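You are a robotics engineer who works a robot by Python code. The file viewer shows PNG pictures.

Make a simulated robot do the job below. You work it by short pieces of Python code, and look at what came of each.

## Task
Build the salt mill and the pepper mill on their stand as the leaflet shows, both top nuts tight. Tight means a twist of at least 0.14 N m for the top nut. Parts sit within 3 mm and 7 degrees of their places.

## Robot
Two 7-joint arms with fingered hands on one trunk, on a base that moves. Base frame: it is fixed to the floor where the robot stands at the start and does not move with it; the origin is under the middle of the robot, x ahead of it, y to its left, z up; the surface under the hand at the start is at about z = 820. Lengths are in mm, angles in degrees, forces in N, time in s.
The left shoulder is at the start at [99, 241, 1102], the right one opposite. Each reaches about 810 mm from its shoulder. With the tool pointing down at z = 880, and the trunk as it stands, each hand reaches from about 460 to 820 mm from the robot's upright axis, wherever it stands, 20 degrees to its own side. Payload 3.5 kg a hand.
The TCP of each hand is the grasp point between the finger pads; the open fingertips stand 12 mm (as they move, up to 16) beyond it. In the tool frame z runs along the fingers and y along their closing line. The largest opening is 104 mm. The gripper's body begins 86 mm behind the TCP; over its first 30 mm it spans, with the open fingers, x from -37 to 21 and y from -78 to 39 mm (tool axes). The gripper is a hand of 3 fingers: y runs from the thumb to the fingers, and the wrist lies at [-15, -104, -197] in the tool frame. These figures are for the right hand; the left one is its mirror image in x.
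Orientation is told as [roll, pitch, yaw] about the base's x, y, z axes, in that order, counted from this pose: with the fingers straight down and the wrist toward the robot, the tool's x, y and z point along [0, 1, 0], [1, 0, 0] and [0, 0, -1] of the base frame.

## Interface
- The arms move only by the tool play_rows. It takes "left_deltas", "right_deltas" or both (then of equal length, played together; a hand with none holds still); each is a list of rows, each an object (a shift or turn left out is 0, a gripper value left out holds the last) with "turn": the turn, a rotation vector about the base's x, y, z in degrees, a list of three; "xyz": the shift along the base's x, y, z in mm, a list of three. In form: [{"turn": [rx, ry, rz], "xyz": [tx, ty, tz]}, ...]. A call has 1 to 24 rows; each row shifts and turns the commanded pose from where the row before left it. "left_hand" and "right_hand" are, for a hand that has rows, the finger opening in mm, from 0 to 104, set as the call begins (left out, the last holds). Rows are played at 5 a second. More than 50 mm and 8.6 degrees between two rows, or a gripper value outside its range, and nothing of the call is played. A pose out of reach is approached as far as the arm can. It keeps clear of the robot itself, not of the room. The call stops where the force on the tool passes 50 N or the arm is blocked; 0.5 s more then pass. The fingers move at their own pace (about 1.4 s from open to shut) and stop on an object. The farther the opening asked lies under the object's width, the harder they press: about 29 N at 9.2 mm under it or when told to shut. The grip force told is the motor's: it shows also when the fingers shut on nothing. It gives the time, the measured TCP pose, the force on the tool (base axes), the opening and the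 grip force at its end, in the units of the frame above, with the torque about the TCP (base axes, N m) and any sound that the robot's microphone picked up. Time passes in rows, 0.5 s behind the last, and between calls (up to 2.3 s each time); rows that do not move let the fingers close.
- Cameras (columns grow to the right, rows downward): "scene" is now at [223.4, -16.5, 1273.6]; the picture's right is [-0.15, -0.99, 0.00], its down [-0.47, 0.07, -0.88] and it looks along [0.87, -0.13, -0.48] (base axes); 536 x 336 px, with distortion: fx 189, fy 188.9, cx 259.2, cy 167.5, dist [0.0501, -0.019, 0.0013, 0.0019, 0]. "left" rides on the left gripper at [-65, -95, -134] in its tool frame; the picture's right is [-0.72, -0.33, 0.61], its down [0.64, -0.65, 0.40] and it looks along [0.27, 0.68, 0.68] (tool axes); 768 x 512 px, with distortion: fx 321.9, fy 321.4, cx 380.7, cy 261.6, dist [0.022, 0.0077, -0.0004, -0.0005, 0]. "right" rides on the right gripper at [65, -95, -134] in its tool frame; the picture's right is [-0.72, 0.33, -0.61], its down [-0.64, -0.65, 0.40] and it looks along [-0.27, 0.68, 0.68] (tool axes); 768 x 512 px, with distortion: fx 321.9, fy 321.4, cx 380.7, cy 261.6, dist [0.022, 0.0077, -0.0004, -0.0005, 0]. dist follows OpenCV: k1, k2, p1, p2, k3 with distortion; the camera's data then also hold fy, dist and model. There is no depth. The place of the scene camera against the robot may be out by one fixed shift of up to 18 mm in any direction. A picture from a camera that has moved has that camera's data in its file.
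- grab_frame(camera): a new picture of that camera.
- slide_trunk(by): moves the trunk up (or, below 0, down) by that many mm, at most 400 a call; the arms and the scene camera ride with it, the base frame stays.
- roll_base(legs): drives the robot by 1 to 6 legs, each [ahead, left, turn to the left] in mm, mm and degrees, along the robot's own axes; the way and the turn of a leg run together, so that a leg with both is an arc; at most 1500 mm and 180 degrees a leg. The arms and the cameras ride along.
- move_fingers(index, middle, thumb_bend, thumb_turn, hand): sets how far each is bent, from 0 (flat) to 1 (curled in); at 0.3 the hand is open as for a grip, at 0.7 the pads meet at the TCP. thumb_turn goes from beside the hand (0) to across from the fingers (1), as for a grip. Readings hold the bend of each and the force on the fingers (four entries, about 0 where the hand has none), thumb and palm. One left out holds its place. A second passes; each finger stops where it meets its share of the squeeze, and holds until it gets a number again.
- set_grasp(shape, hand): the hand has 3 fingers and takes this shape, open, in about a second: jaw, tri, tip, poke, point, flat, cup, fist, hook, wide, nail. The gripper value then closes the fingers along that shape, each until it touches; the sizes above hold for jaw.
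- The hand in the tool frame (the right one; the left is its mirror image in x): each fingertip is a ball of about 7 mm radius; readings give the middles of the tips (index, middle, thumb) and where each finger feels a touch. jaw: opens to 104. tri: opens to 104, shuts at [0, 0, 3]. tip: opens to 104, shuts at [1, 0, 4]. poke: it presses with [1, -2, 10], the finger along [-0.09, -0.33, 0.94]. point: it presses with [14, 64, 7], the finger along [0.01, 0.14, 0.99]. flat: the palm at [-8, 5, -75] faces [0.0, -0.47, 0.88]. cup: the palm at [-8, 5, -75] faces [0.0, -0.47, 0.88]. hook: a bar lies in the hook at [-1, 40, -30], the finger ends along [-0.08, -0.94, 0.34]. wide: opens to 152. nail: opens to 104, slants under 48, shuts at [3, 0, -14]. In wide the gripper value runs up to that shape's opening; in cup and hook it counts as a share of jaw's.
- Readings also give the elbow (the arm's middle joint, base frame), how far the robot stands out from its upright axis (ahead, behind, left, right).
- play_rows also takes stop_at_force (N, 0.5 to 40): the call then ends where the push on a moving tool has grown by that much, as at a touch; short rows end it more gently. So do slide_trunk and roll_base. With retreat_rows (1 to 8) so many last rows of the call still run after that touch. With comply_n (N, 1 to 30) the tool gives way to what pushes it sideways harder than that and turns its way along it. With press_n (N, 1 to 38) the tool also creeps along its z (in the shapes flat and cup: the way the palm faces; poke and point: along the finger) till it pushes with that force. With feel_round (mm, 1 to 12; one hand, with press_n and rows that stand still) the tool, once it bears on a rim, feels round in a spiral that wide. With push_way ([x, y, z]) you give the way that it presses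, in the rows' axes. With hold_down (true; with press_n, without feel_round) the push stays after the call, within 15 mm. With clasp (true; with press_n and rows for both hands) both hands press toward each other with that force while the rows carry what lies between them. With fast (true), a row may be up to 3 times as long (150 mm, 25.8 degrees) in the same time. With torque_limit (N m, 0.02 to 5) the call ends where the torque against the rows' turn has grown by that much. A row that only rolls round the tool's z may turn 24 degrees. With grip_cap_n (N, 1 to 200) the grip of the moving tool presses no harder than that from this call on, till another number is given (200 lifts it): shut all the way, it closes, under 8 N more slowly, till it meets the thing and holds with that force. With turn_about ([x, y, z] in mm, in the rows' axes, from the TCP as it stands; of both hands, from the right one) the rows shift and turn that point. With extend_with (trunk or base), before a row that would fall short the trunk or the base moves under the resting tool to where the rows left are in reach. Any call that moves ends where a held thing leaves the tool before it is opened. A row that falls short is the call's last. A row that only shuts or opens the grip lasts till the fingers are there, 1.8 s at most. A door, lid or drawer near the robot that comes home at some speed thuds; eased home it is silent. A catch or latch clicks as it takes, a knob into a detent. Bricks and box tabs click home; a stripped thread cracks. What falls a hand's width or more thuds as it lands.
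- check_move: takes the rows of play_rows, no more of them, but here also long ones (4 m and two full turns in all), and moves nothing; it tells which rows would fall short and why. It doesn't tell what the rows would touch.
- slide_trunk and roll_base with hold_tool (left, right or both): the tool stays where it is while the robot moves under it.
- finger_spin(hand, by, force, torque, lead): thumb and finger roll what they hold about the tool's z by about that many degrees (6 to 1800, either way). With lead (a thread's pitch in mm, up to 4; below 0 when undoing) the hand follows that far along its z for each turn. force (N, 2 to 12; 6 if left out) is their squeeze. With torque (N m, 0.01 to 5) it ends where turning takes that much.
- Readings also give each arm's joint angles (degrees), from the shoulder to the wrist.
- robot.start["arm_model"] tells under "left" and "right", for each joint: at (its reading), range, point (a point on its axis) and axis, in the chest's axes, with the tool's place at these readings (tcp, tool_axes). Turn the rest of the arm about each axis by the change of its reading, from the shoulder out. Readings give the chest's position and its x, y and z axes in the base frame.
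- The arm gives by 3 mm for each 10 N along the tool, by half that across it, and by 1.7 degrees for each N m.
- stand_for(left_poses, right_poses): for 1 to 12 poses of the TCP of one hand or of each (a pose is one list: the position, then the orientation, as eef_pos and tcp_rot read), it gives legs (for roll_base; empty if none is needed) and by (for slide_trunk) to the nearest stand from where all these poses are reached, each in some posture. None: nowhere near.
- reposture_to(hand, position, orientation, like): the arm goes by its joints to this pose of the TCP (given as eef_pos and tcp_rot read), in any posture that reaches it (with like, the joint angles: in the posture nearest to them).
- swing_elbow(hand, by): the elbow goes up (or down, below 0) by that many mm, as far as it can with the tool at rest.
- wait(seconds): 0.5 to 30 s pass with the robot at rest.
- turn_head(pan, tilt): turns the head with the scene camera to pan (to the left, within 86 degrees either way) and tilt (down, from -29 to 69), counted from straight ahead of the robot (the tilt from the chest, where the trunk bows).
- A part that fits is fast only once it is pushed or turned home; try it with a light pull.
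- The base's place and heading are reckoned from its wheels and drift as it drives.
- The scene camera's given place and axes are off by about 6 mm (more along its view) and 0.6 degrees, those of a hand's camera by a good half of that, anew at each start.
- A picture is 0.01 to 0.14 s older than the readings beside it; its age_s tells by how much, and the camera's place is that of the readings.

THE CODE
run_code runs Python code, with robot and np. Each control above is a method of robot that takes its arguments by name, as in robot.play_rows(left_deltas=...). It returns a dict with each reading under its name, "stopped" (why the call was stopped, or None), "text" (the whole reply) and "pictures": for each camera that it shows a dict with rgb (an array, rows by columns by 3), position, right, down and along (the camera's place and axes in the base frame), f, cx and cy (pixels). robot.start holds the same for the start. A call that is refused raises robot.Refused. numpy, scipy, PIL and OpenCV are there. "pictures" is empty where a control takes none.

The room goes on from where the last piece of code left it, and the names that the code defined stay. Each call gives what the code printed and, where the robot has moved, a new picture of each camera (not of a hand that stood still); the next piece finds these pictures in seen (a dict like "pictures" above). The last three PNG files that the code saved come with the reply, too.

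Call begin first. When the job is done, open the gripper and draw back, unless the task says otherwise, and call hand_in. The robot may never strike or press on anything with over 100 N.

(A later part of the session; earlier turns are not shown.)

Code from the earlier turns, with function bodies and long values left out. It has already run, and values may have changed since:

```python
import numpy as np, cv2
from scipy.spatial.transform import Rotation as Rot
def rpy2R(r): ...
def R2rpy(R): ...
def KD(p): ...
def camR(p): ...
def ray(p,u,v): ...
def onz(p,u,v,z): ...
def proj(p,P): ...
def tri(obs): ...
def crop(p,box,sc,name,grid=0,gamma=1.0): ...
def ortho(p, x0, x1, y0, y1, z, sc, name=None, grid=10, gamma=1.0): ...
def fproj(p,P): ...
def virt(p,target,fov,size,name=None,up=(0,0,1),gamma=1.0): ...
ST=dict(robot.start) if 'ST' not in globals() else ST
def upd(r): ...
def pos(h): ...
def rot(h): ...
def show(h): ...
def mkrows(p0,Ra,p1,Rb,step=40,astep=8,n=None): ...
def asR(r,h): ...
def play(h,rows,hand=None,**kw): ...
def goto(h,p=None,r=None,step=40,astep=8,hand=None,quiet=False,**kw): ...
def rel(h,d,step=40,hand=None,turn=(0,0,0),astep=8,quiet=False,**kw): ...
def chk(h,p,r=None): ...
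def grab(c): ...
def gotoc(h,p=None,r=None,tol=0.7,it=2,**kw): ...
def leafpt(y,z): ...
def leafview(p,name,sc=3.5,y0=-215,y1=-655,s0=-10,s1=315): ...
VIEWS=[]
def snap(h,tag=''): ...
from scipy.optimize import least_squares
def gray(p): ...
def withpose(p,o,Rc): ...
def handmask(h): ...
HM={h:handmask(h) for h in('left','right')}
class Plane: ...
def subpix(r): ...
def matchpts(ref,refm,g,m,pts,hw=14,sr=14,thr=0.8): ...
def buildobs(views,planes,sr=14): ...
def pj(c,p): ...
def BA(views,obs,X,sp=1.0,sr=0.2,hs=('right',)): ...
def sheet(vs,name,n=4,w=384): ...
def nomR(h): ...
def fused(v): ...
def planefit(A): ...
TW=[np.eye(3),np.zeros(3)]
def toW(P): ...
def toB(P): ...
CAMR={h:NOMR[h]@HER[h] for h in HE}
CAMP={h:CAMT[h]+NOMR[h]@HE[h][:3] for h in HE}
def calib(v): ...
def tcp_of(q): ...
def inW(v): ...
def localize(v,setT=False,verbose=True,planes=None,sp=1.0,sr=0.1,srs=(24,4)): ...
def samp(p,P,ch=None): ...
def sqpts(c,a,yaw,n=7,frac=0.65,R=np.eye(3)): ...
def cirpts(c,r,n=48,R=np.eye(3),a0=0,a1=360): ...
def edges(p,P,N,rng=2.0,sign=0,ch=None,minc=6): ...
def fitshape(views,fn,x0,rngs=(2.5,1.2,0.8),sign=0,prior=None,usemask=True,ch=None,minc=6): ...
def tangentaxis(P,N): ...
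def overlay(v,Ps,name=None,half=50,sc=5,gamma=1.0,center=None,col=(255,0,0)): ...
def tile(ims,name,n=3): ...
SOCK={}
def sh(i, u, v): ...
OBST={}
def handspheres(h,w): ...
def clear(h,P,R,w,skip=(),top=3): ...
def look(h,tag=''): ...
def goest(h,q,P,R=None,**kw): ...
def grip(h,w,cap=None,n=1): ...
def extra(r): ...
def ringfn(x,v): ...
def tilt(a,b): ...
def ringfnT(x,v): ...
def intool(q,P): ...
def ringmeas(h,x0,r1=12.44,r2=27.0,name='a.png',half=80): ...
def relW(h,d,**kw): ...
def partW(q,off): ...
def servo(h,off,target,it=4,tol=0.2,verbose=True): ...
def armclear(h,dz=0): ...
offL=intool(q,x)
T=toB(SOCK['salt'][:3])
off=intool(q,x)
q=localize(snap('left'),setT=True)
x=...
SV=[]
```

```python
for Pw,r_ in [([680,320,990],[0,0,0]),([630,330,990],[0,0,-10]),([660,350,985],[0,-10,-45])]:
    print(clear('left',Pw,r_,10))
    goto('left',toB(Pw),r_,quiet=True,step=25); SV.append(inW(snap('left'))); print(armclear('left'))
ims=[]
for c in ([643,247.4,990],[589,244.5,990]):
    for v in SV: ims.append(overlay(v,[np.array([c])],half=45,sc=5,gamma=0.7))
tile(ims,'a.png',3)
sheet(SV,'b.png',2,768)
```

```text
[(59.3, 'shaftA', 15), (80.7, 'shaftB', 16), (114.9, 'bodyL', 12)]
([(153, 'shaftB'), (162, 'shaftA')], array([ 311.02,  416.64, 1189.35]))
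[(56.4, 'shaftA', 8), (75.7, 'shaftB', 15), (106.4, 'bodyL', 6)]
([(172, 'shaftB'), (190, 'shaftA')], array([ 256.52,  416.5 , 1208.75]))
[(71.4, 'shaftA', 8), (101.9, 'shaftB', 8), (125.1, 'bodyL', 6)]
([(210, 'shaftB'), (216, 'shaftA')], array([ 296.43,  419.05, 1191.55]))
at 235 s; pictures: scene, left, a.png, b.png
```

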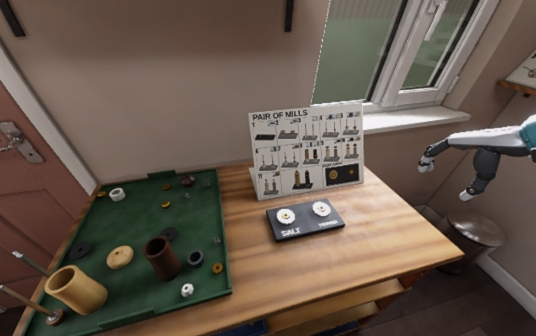

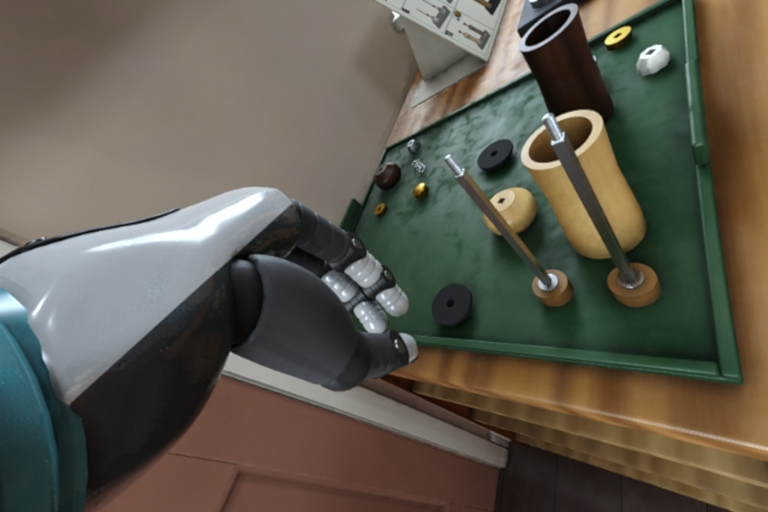

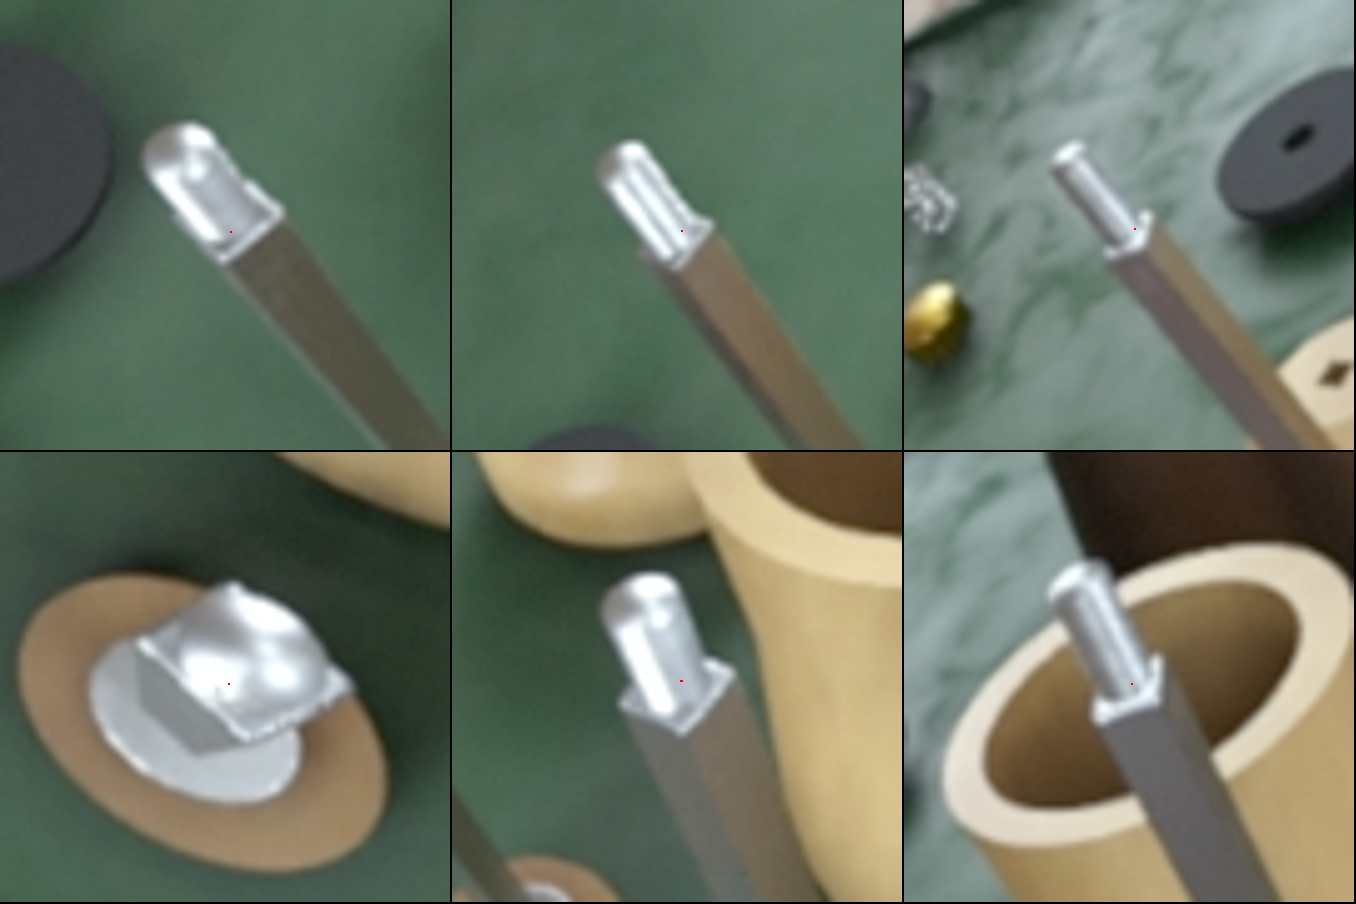

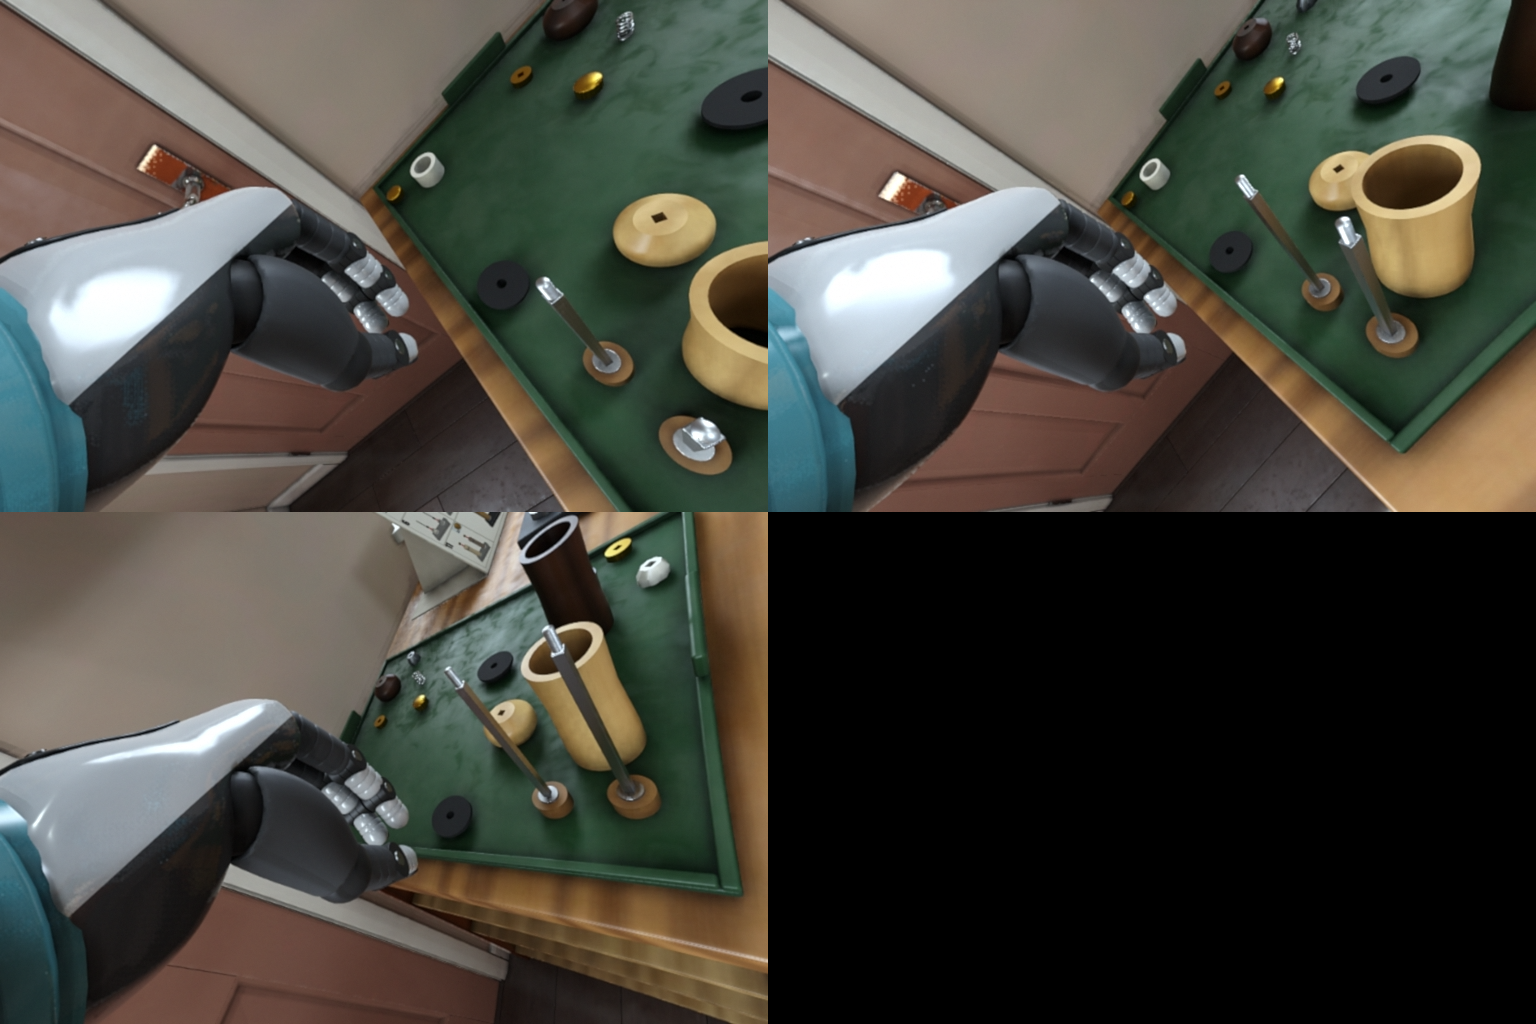

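```python
lib9 = r'''
def fitshape(views,fn,x0,rngs=(2.5,1.2,0.8),sign=0,prior=None,usemask=True,ch=None,minc=6,ret=False):
    x=np.array(x0,float); x00=x.copy()
    for rng in rngs:
        D=[]
        for v in views:
            o_=fn(x,v); P,N=o_[:2]; T=o_[2] if len(o_)>2 else np.cross(N,[0,0,1.])
            uv,ok,b=edges(v,P,N,rng,sign,ch,minc)
            ui=np.clip(uv.round().astype(int),0,[767,511])
            if usemask: ok&=v.get('mask',HM[v['h']])[ui[:,1],ui[:,0]]>0
            else: ok&=(uv[:,0]>2)&(uv[:,0]<765)&(uv[:,1]>2)&(uv[:,1]<509)
            if len(o_)>3: ok&=o_[3]
            a=fproj(v,P); tt=fproj(v,P+0.1*T)-a; tt/=np.linalg.norm(tt,axis=1,keepdims=True)+1e-12
            D.append((uv,ok,np.c_[-tt[:,1],tt[:,0]]))
        def f(x):
            r=[((fproj(v,fn(x,v)[0])-uv)*nn).sum(1)[ok] for v,(uv,ok,nn) in zip(views,D)]
            if prior is not None: r.append(0.3*(x-x00)/np.array(prior))
            return np.concatenate(r)
        no=int(sum(d[1].sum() for d in D))
        def loss(z):
            rho=np.array([np.log1p(z),1/(1+z),-1/(1+z)**2]); rho[0,no:]=z[no:]; rho[1,no:]=1; rho[2,no:]=0; return rho
        sol=least_squares(f,x,loss=loss,f_scale=0.35); x=sol.x
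    return x,round(float(np.median(np.abs(sol.fun[:no]))),3) if no else None,no
def rodpts(c,R,a,zs,v):
    ax=R[:,2]; cs=np.array([R@np.array([sx,sy,0])*a/2 for sx,sy in((1,1),(-1,1),(-1,-1),(1,-1))])
    d=c+ax*np.mean(zs)-v['position']; d=d-ax*(d@ax); d/=np.linalg.norm(d); lat=np.cross(ax,d)
    far=np.argmax(cs@d); P=[];ok=[]; l=cs@lat
    for i in range(4):
        P.append(c+cs[i]+np.asarray(zs)[:,None]*ax); ok+= [i!=far and (i!=(far+2)%4 or min(l.max()-l[i],l[i]-l.min())>1.3)]*len(zs)
    P=np.vstack(P); return P,np.tile(lat,(len(P),1)),np.tile(ax,(len(P),1)),np.array(ok)
def Rz(a): return Rot.from_rotvec([0,0,a],degrees=True).as_matrix()
def rodprofile(v,c,ax,zs,w=8):
    d=c+ax*np.mean(zs)-v['position']; d=d-ax*(d@ax); az=np.degrees(np.arctan2(d[1],d[0])); d/=np.linalg.norm(d); lat=np.cross(ax,d)
    s=np.arange(-w,w,0.05); P=c+np.asarray(zs)[:,None,None]*ax+s[None,:,None]*lat
    return s,np.stack([samp(v,P,ch) for ch in range(3)],-1),az
'''
open('lib9.py','w').write(lib9); exec(lib9)
SH={}
ims=[]
for k,c,y0,vs in (('A',[643,247.4],10,SV),('B',[589,244.5],55,SV[1:])):
    best=None
    for y0 in range(0,90,10):
        def fn(x,v):
            i=[id(u) for u in vs].index(id(v))
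            return rodpts(np.array([x[0],x[1],950]),Rz(x[2])@np.eye(3) if False else tilt(x[4],x[5])@Rz(x[2]),x[3],np.linspace(-70,35,22),v)
        x,r_,n_=fitshape(vs,fn,c+[y0,6,0,0],prior=[3,3,30,0.3,1,1],rngs=(1.6,1.2,.8),minc=1.5)
        sc_=np.mean([edges(v,*fn(x,v)[:2],rng=0.3)[2][fn(x,v)[3]].mean() for v in vs])
        print(k,y0,x,r_,n_,sc_)
        if best is None or sc_>best[0]: best=(sc_,x)
    SH[k]=best[1]; x=best[1]
    for v in vs:
        s_,I,az=rodprofile(v,np.array([x[0],x[1],950]),tilt(x[4],x[5])[:,2],np.arange(55,-110,-0.5)); print(az); ims.append((255*(I/255)**0.6).astype(np.uint8))
tile(ims,'a.png',5)
```

```text
A 0 [645.49 246.07  -3.7    5.69  -0.08   0.08] 0.198 135 18.961481
A 10 [645.11 246.37  -0.61   5.37  -0.15   0.01] 0.221 133 19.625814
A 20 [645.13 246.39  -0.39   5.39  -0.19  -0.  ] 0.245 134 19.671846
A 30 [645.13 246.39  -0.38   5.39  -0.19  -0.  ] 0.246 134 19.66923
A 40 [644.21 247.58  22.51   5.96  -0.02   0.43] 0.165 122 13.229515
A 50 [644.95 246.94  68.91   5.81   0.02   0.09] 0.16 101 14.313042
A 60 [645.53 246.07  85.8    5.67  -0.08   0.12] 0.199 133 18.85242
A 70 [645.14 246.36  89.45   5.4   -0.15   0.01] 0.234 131 19.612808
A 80 [645.13 246.37  89.25   5.39  -0.15   0.02] 0.249 134 19.633692
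-3.823184716885735
-17.82744795475278
-50.12378227249791
B 0 [589.13 244.98   6.14   5.75   0.02   0.02] 0.106 108 31.013298
B 10 [589.13 244.98   6.14   5.75   0.02   0.02] 0.107 108 31.013668
B 20 [589.13 244.98   6.13   5.75   0.02   0.02] 0.101 108 31.011591
B 30 [589.37 244.65  32.45   6.18   0.11   0.07] 0.121 102 40.190434
B 40 [589.37 244.65  32.45   6.18   0.11   0.07] 0.121 102 40.19006
B 50 [589.37 244.65  32.46   6.18   0.11   0.07] 0.124 102 40.190636
B 60 [589.12 245.01  96.07   5.74  -0.01   0.01] 0.11 109 30.987364
B 70 [589.13 244.98  96.13   5.75   0.02   0.02] 0.105 108 31.013416
B 80 [589.13 244.98  96.14   5.75   0.02   0.02] 0.107 108 31.013315
-33.16376733574119
-67.20934186384314
at 235 s; pictures: a.png
```

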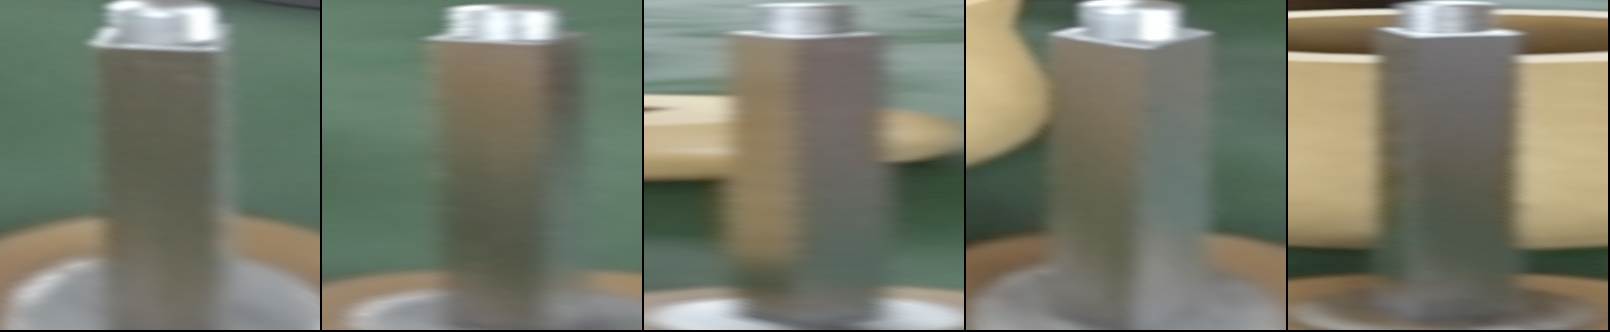

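```python
def edges(p,P,N,rng=2.0,sign=0,ch=None,minc=6):
    from scipy.ndimage import gaussian_filter1d
    s=np.arange(-rng-.5,rng+.55,0.1); Q=P[:,None]+s[None,:,None]*N[:,None]
    if sign==0 and ch is None:
        G=np.sqrt(sum((gaussian_filter1d(samp(p,Q,c),3.0,axis=1,order=1,mode='nearest')*10)**2 for c in range(3))/3)
    else:
        G=gaussian_filter1d(samp(p,Q,ch),3.0,axis=1,order=1,mode='nearest')*10; G=np.abs(G) if sign==0 else G*sign
    k=G[:,5:-5].argmax(1)+5; i=np.arange(len(P)); a,b,c=G[i,k-1],G[i,k],G[i,k+1]
    off=s[k]+0.1*np.clip(0.5*(a-c)/np.minimum(a-2*b+c,-1e-9),-1,1)
    ok=(b>minc)&(k>5)&(k<len(s)-6)
    return fproj(p,P+off[:,None]*N),ok,b
for k,c,vs in (('A',[645.1,246.4],SV),('B',[589.1,245],SV[1:])):
    for y0 in (-2,3,8):
        fn=lambda x,v: rodpts(np.array([x[0],x[1],950]),tilt(x[4],x[5])@Rz(x[2]),x[3],np.linspace(-30,36,34),v)
        x,r_,n_=fitshape(vs,fn,c+[y0,5.7,0,0],prior=[3,3,30,0.3,.5,.5],rngs=(1.0,.8,.6),minc=1.5); print(k,x,r_,n_)
    SH[k]=x
a=ortho(SV[0],579,599,235,255,992,25,grid=5); b=ortho(SV[0],635,655,236,256,992,25,grid=5); c=ortho(SV[2],530,1030,280,340,836,1.5,grid=20)
tile([a,b,c],'a.png')
print(tri([(SV[1],630,457),(SV[2],742,380)]),tri([(SV[0],372,190),(SV[1],340,204)]))
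print(tri([(SV[0],543,283),(SV[1],474,179),(SV[2],448,157)]),tri([(SV[1],576,222),(SV[2],548,117),(SV[0],706,432)]))
```

```text
A [645.08 246.36   0.36   5.28  -0.15  -0.11] 0.145 201
A [645.08 246.36   0.36   5.28  -0.16  -0.11] 0.145 201
A [645.08 246.36   0.36   5.28  -0.15  -0.11] 0.144 201
B [589.09 245.05   4.74   5.71  -0.11   0.04] 0.139 177
B [589.09 245.05   4.75   5.71  -0.11   0.04] 0.139 177
B [589.1  245.05   4.71   5.7   -0.11   0.03] 0.135 176
(array([540.83, 303.74, 841.77]), [0.13, 0.13]) (array([1074.17,  343.98,  788.8 ]), [0.51, 0.51])
(array([ 644.29,  246.82, 1001.74]), [0.6, 1.16, 0.65]) (array([ 589.32,  243.74, 1001.95]), [0.58, 0.21, 0.47])
at 235 s; pictures: a.png
```

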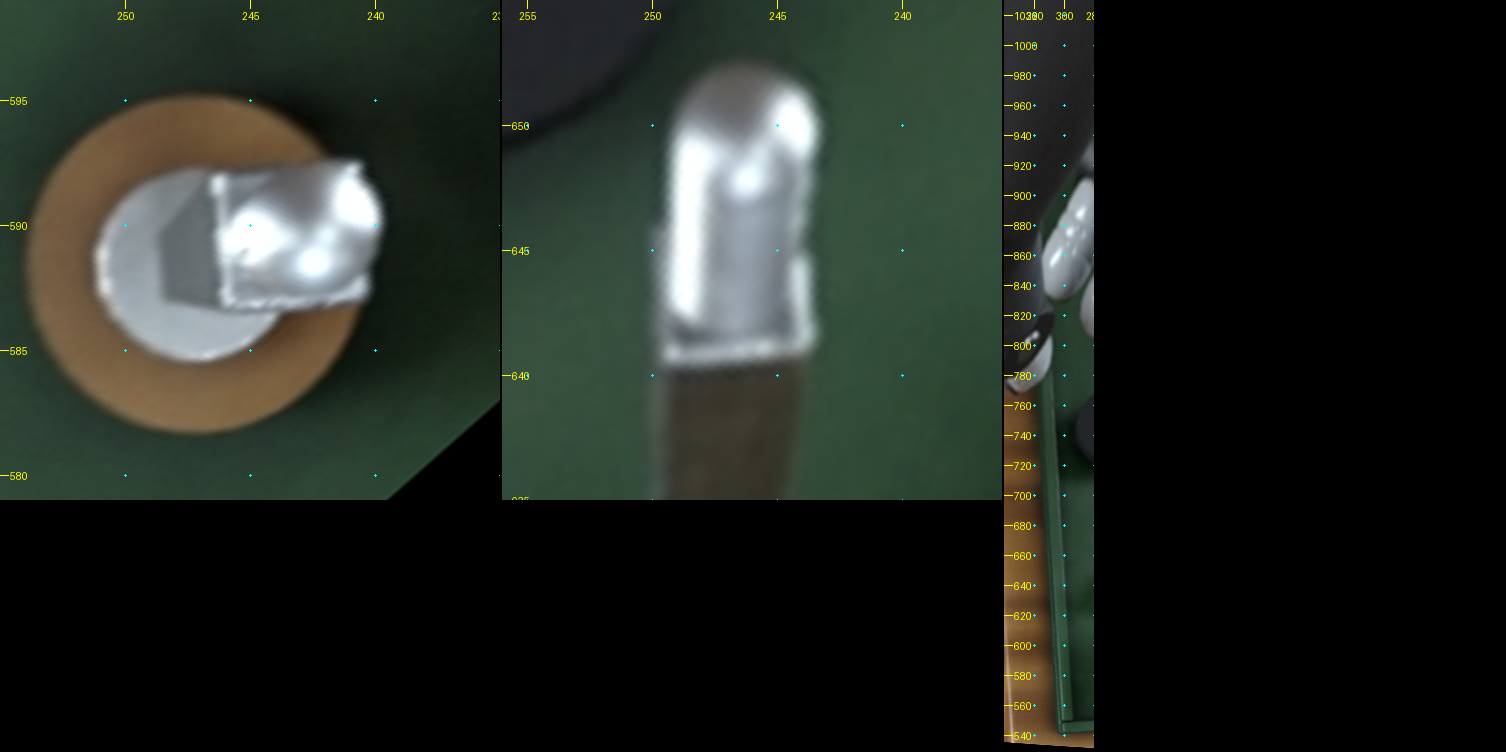

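```python
OBST['shaftA']=(644.7,246.6,5,1004); OBST['shaftB']=(589.2,244.6,5,1004)
RH=rpy2R([-90,0,3.6])
Pw=np.array([644.7,246.6,920])-3*RH[:,2]
print(clear('left',Pw,RH,30,skip=('shaftA',)))
goto('left',toB([660,400,1040]),[0,-10,-45],quiet=True,hand=34)
print(chk('left',toB([640,350,1000]),RH))
```

```text
[(19.2, 'shaftB', 13), (20.9, 'bodyL', 12), (72.2, 'discB', 3)]
every row is in reach
left fingertips at the last pose, as now bent (base frame): [[664.0, 350.0, 1010.0], [664.0, 350.0, 994.0], [615.0, 348.0, 1002.0]]
at 236 s; pictures: scene, left
```

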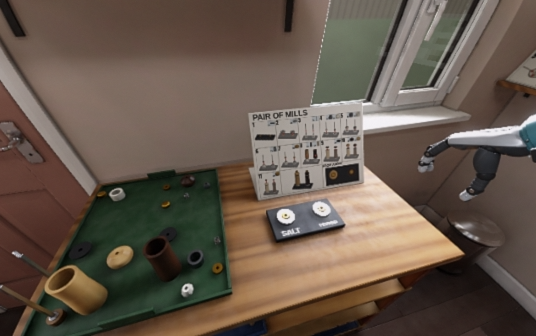

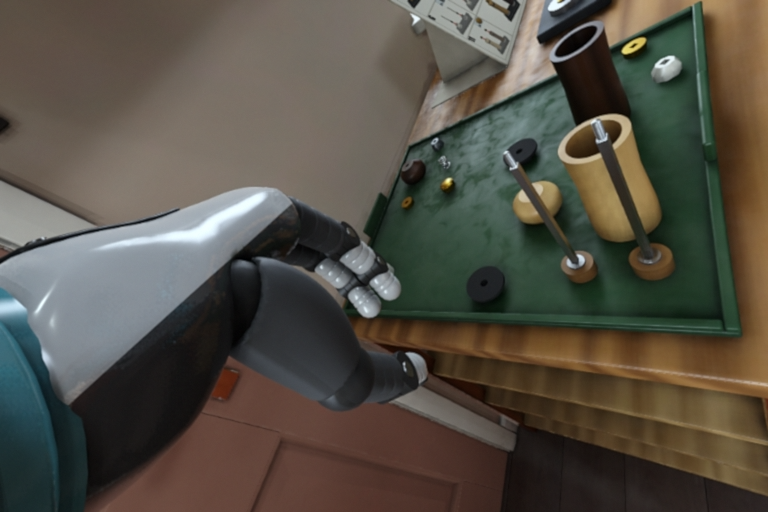

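```python
upd(robot.turn_head(pan=35,tilt=40))
goto('left',toB([640,350,1000]),RH); print(ST['left_elbow'])
print(chk('left',toB(Pw),RH)[:200])
goto('left',toB(Pw-60*RH[:,2]),RH,step=25); print(armclear('left'))
q=inW(snap('left'))
```

```text
left t 240.9 pos [639.3, 350.8, 1002.8] rot [-89.9, -0.3, 3.6] F [-0.2, -0.5, 0.1] T [0.03, 0.02, 0.01] w 32.3 gf 0.0 J [-1.3, 66.8, 4.8, 62.6, 165.0, -77.4, -15.5]
[300.3, 393.9, 1066.2]
every row is in reach
left fingertips at the last pose, as now bent (base frame): [[669.0, 248.0, 926.0], [669.0, 248.0, 910.0], [620.0, 246.0, 919.0]]
left t 242.2 pos [640.9, 308.4, 915.7] rot [-90.3, 0.0, 3.7] F [0.8, -0.3, -0.2] T [0.01, -0.03, 0.0] w 32.3 gf 0.0 J [5.8, 48.9, 10.3, 58.3, 143.8, -80.4, -15.3]
([(190, 'shaftB'), (220, 'shaftA')], array([308.55, 347.34, 992.95]))
at 243 s; pictures: scene, left
```

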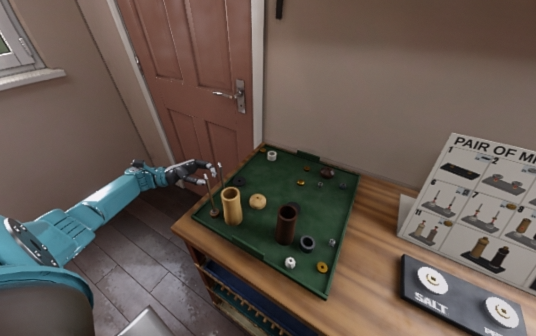

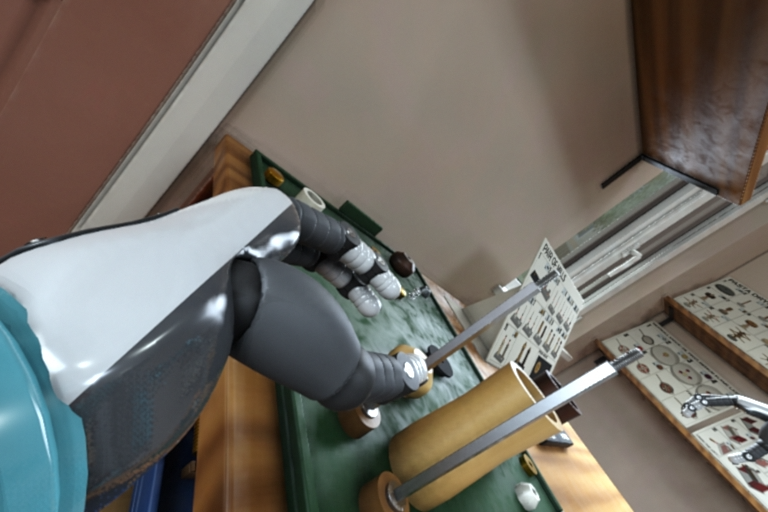

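```python
def gow(h,q,P,R=None,**kw):
    p0,Ra=tcp_of(q); Rb=Ra if R is None else asR(R,h)
    step=kw.pop('step',40); astep=kw.pop('astep',8); hand=kw.pop('hand',None)
    rows=mkrows(toB(p0),TW[0].T@Ra,toB(P),TW[0].T@Rb,step,astep)
    return play(h,rows,hand,**kw)
gow('left',q,Pw-20*RH[:,2],RH,step=15); q=inW(snap('left')); print(tcp_of(q)[0]-Pw)
gow('left',q,Pw,RH,step=5,stop_at_force=2); q=inW(snap('left')); print(tcp_of(q)[0]-Pw,R2rpy(tcp_of(q)[1]))
fn=lambda x,v: rodpts(np.array([x[0],x[1],950]),Rz(3.6),5.8,np.linspace(-10,36,24),v)
x,r_,n_=fitshape([q],fn,[644.7,246.6],prior=[1,1],rngs=(2,1,.6),usemask=False); print(x,r_,n_,intool(q,[*x,920]))
o_=fn(x,q); overlay(q,[o_[0][o_[3]]],'a.png',half=130,sc=3.5,center=[644.7,246.6,930]);
```

```text
[-1.1  21.58  1.11]
[0.52 0.64 2.11] [-89.71   0.     3.48]
[645.72 245.46] 0.227 58 [2.09 0.4  4.82]
at 246 s; pictures: scene, left, a.png
```

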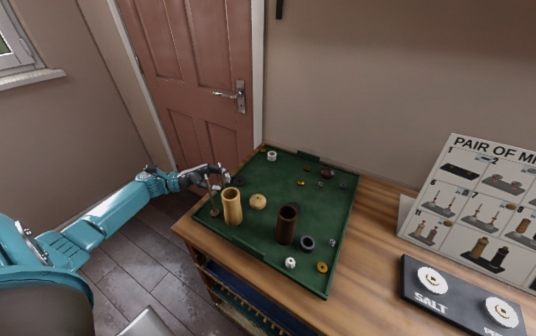

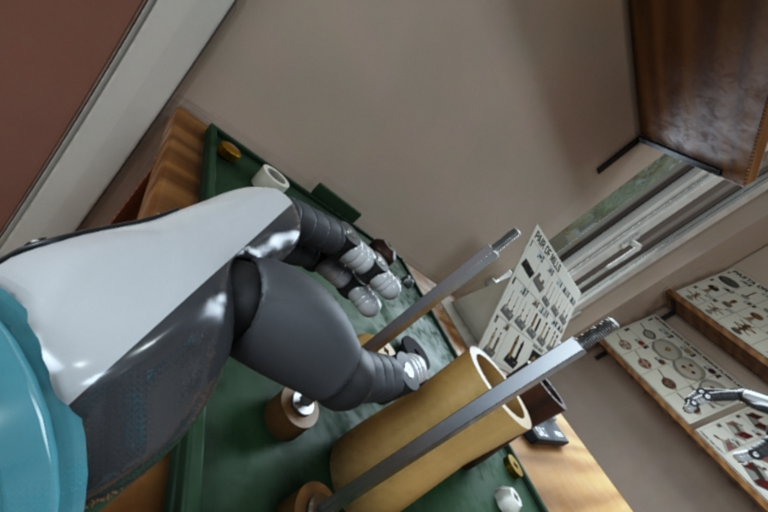

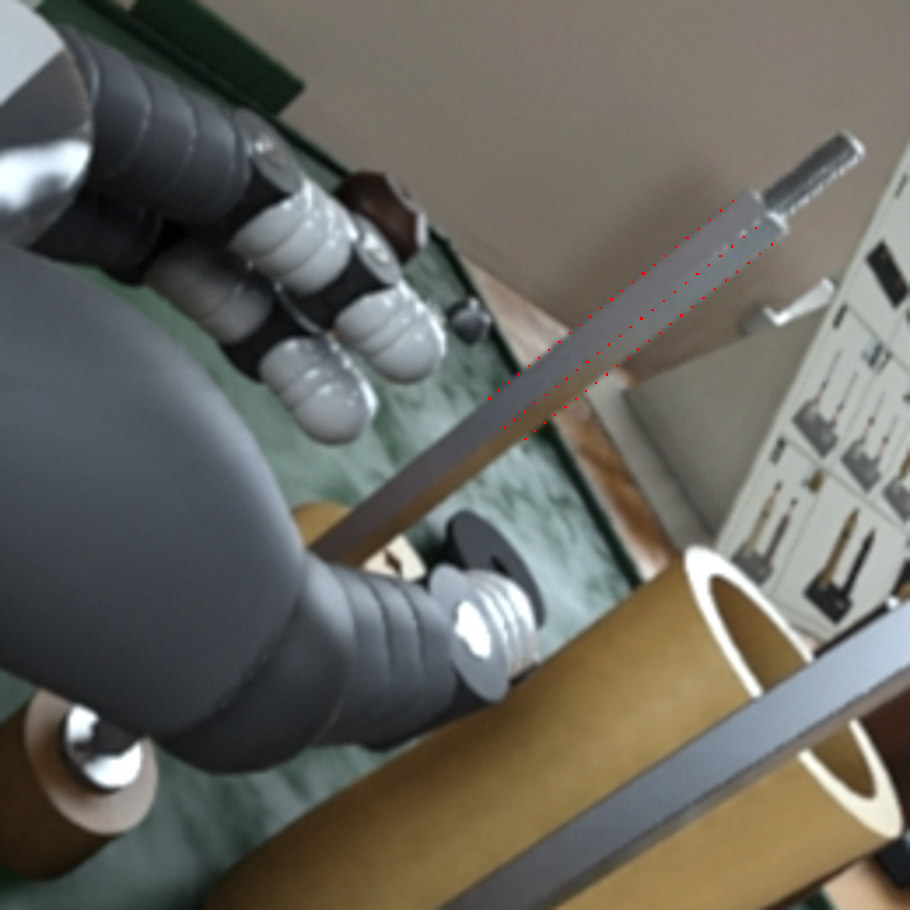

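```python
r=grip('left',0,cap=18,n=3); print(extra(r))
q1=inW(snap('left'))
x,r_,n_=fitshape([q1],lambda x,v: rodpts(np.array([x[0],x[1],950]),tilt(x[3],x[4])@Rz(x[2]),5.6,np.linspace(-10,36,24),v),[644.7,246.6,3.6,0,0],prior=[.5,.5,10,1,1],rngs=(2,1,.6),usemask=False); print(x,r_,n_,intool(q1,[*x[:2],920]))
r=rel('left',[0,0,6],step=2,stop_at_force=5); print(extra(r))
```

```text
grip 0.0 gf 18.1 ff [8.0, 11.4, 0.1, 0.0, 19.2, 0.1] F [-0.7, -0.3, -0.1] [[-8.2, 8.3, 2.7], [7.2, 6.7, 5.2], [0.3, -7.7, 3.1]]
['left_mean force: [0.12, 0.05, -0.02]', 'left_touch: [[-8.1, 3.3, 3.8], [6.5, 3.5, 4.1], [0.2, -3.2, 3.7]]', 'right_mean force: [0.09, 0.03, 0.0]', "left joints allow a turn about the tool's z of: [60.0, -130.0]"]
[645.45 247.22 -10.03  -0.26   0.2 ] 0.207 58 [1.87 0.12 3.28]
left t 249.8 pos [645.2, 249.7, 926.4] rot [-89.7, 0.0, 3.6] F [-0.5, 0.4, -0.1] T [0.03, -0.03, -0.03] w 0.0 gf 17.9 J [-2.0, 43.6, 15.6, 77.3, 137.9, -69.5, -9.0]
['left_touch: [[-8.0, 2.8, 4.4], [6.7, 3.5, 3.6], [0.8, -3.3, 4.0]]', "left joints allow a turn about the tool's z of: [60.0, -130.0]"]
at 250 s; pictures: scene, left
```

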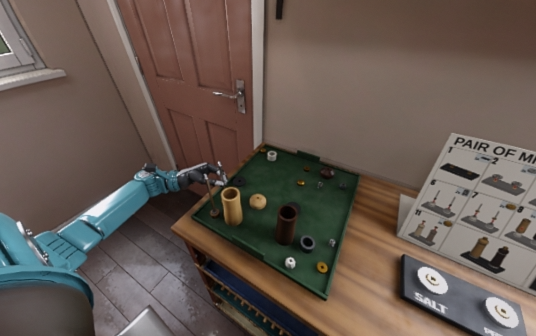

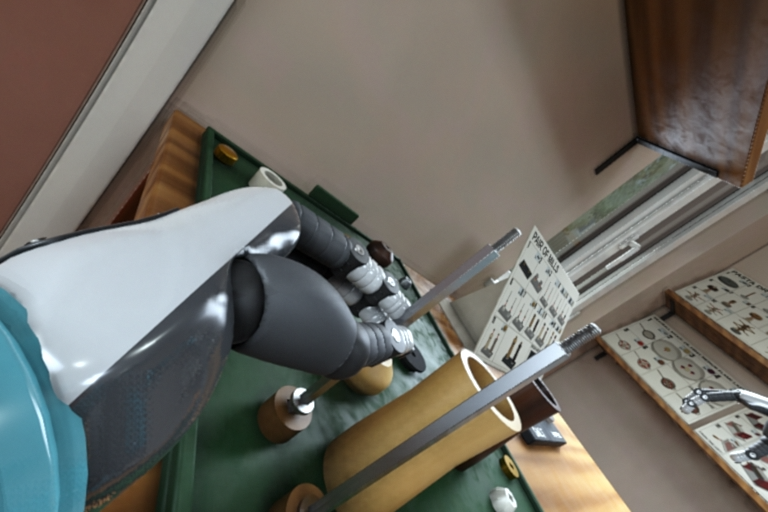

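```python
r=rel('left',[0,0,30],step=3,stop_at_force=5)
rel('left',[0,25,10],step=10); q=inW(snap('left'))
crop(q,(240,330,380,470),7,'a.png',grid=20,gamma=0.7)
crop(q,(400,190,560,330),6,'b.png',grid=20,gamma=0.7)
```

```text
left t 252.1 pos [644.9, 251.3, 957.0] rot [-89.7, 0.0, 3.5] F [0.7, -0.3, -0.8] T [-0.01, 0.0, 0.01] w 0.0 gf 18.5 J [-4.2, 45.5, 18.2, 82.7, 138.4, -67.2, -4.5]
left t 253.0 pos [643.7, 274.2, 966.2] rot [-89.7, -0.1, 3.5] F [0.4, -0.5, -0.2] T [0.0, 0.02, 0.01] w 0.0 gf 18.4 J [-2.7, 47.6, 19.6, 78.7, 139.5, -70.7, -4.0]
at 254 s; pictures: scene, left, a.png, b.png
```

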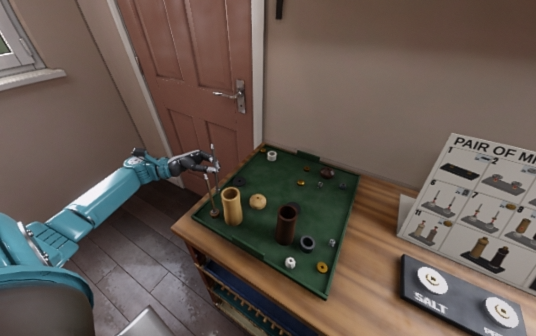

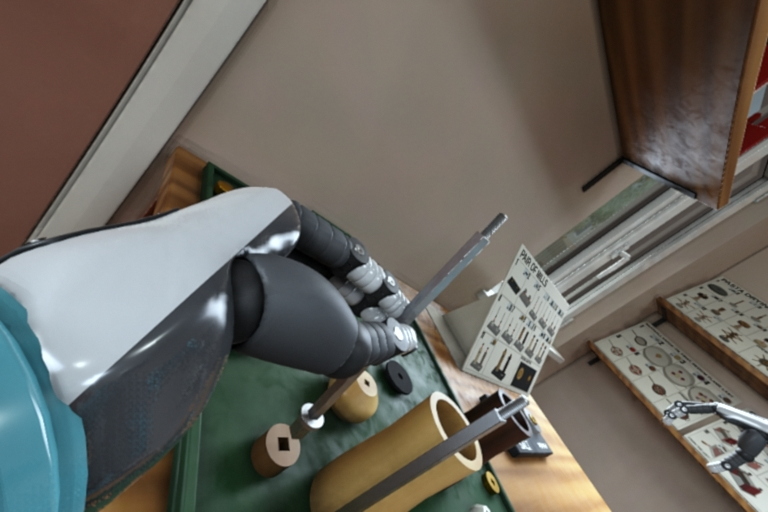

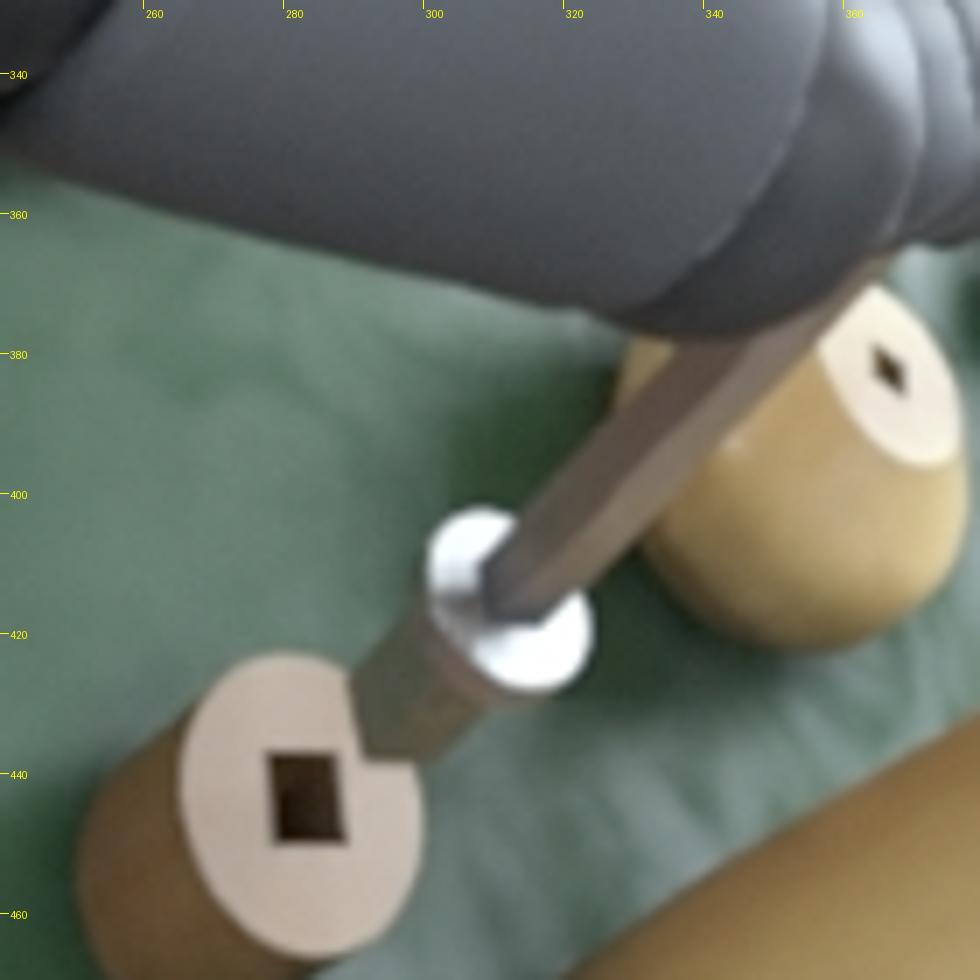

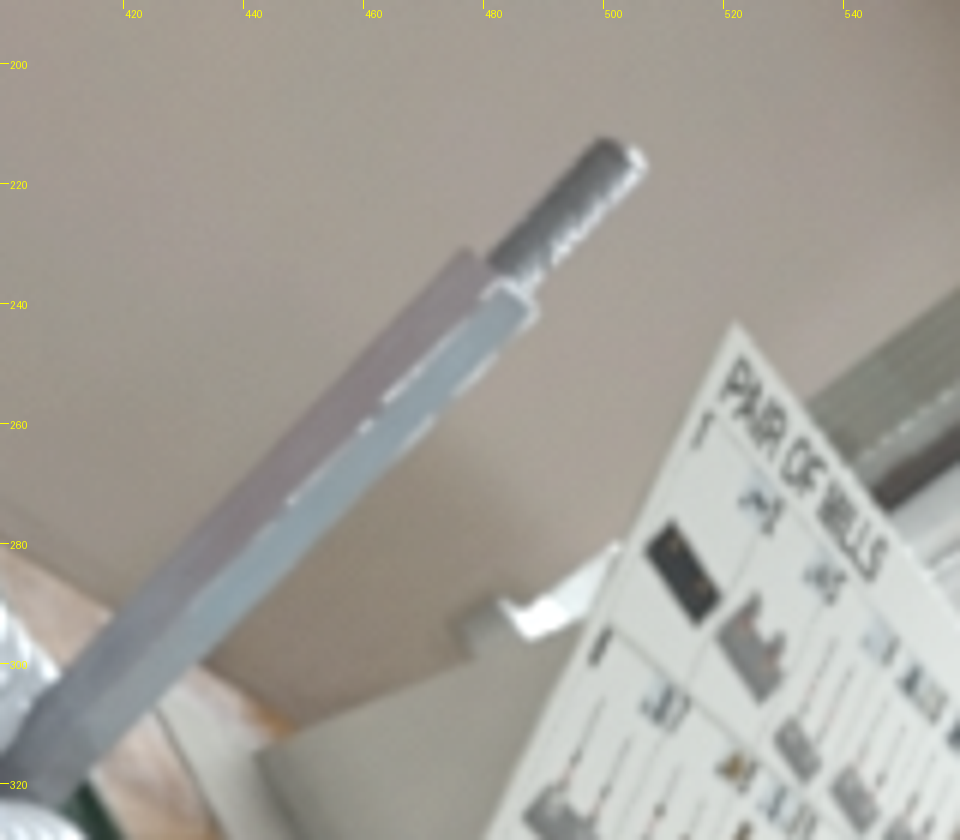

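```python
print(ST['left_fingertips'],ST['left_finger forces'],ST['left_bend'],ST.get('left_touch'))
r=upd(robot.wait(seconds=2)); print(extra(r),ST['left_fingertips'],ST['left_finger forces']); q2=inW(snap('left'))
tile([crop(v,(280,190,540,460),3,None,grid=20,gamma=0.8) for v in (q,q2)],'a.png')
p0,Rt=tcp_of(q2)
for u,v_ in ((503,215),(312,415)):
    o_,d_=ray(q2,u,v_); ot=Rt.T@(o_-p0); dt=Rt.T@d_; print(ot+dt*(3.8-ot[2])/dt[2])
```

```text
[[-8.2, 8.3, 2.7], [6.4, 5.9, 4.1], [-1.5, -8.4, 3.6]] [8.7, 11.3, 0.0, 0.0, 20.0, 0.0] [0.69, 0.7, 0.7, 1.0] [[-9.3, 4.6, 4.4], [6.3, 1.8, 4.0], [-1.3, -2.6, 4.2]]
['left_mean force: [-0.13, 0.01, -0.5]', 'left_touch: [[-8.8, 3.3, 4.1], [6.2, 2.2, 3.7], [-1.8, -3.0, 3.3]]', 'right_mean force: [0.2, -0.04, 0.06]'] [[-9.0, 7.4, 4.2], [6.4, 5.9, 4.1], [-1.5, -8.4, 3.6]] [7.9, 11.5, 0.0, 0.0, 19.4, 0.0]
[-81.34  12.31   3.8 ]
[ 69.7 -11.3   3.8]
at 256 s; pictures: scene, a.png
```

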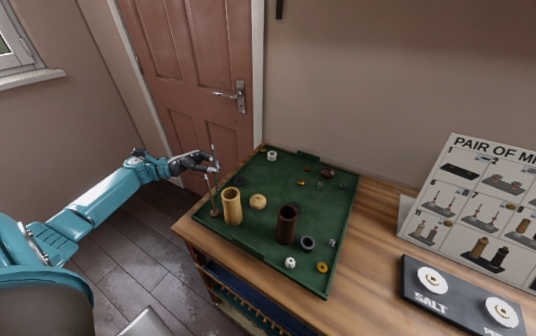

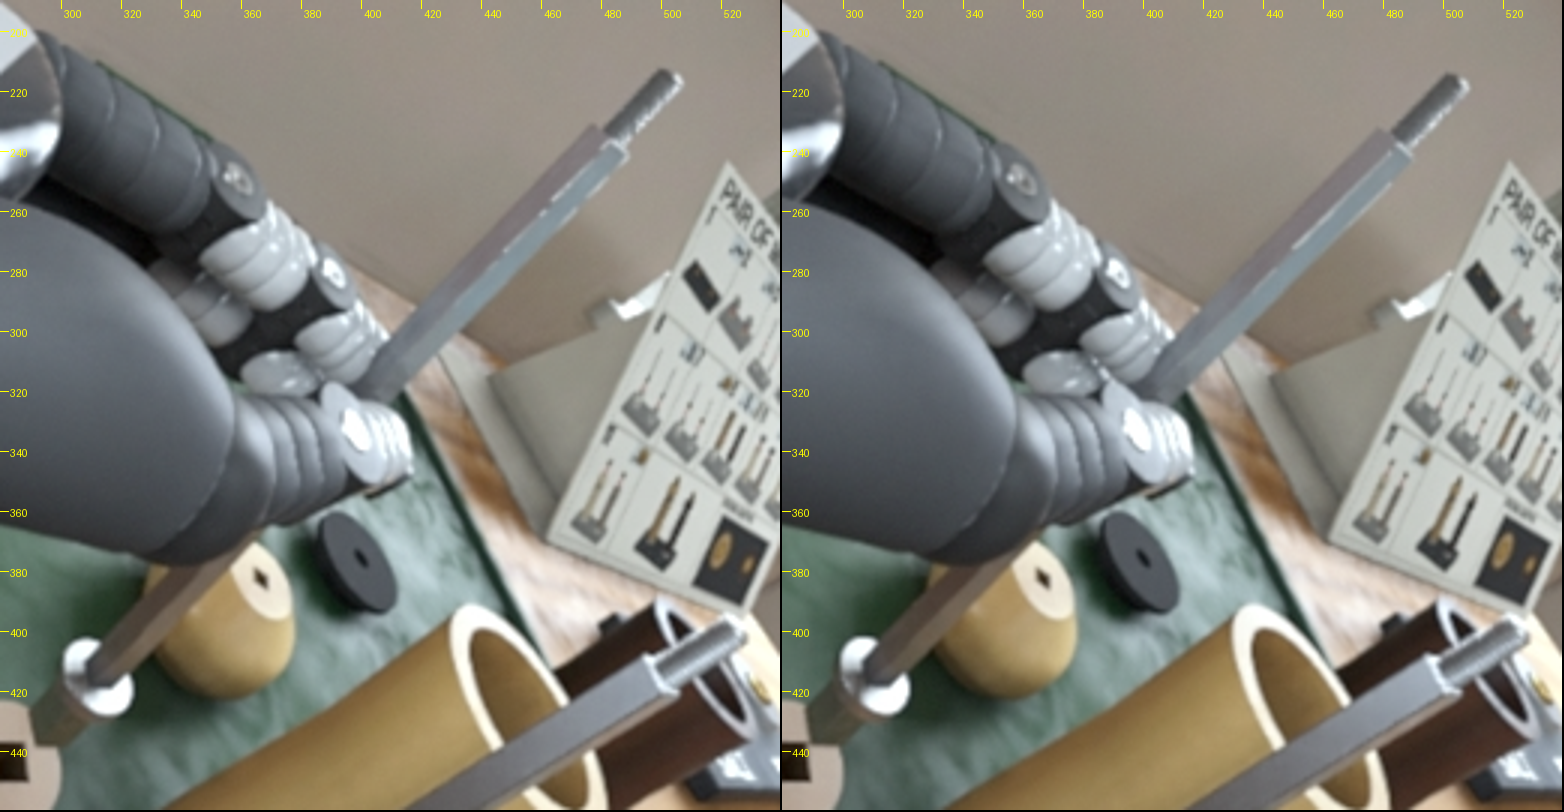

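```python
del OBST['shaftA']
def camto(h,c,r):
    R=asR(r,h); t=np.array(c,float)-R@CAMP[h]; return t,R
def fakeview(h,t,R):
    Rc=R@CAMR[h]; return withpose([v for v in VIEWS if v['h']==h][0],t+R@CAMP[h],Rc)
rel('left',[0,10,150],step=25,turn=RH[:,2]*0); print(armclear('left'))
upd(robot.turn_head(pan=-5,tilt=38))
upd(robot.roll_base(legs=[[0,-60,0]])); print(ST['robot x, y, heading']); print(armclear('left'),pos('left'))
t,R=camto('right',[600,-540,965],[0,-30,20]); fv=fakeview('right',t,R); print(t,proj(fv,[[741,-415,857],[741,-415,1020],[734,-295,857]]),chk('right',toB(t),R)[:200])
```

```text
left t 257.8 pos [645.2, 283.7, 1116.2] rot [-89.5, -0.1, 3.5] F [0.6, 0.2, -0.8] T [-0.01, -0.01, -0.03] w 0.0 gf 18.2 J [-7.4, 57.9, 35.1, 93.1, 140.9, -66.0, 17.6]
([(198, 'shaftB'), (258, 'bodyL')], array([ 273.68,  378.38, 1039.15]))
[214.4, -185.7, -0.2]
([(150, 'shaftB'), (215, 'bodyL')], array([ 272.42,  322.48, 1040.85])) [ 644.1  224.  1116.2]
[ 759.94 -548.93  896.8 ] [[ 131.57  195.96]
 [ 336.64 -108.93]
 [ -52.74   18.78]] every row is in reach
right fingertips at the last pose, as now bent (base frame): [[795.0, -525.0, 915.0], [802.0, -541.0, 915.0], [727.0, -559.0, 872.0]]
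at 261 s; pictures: scene, right, left
```

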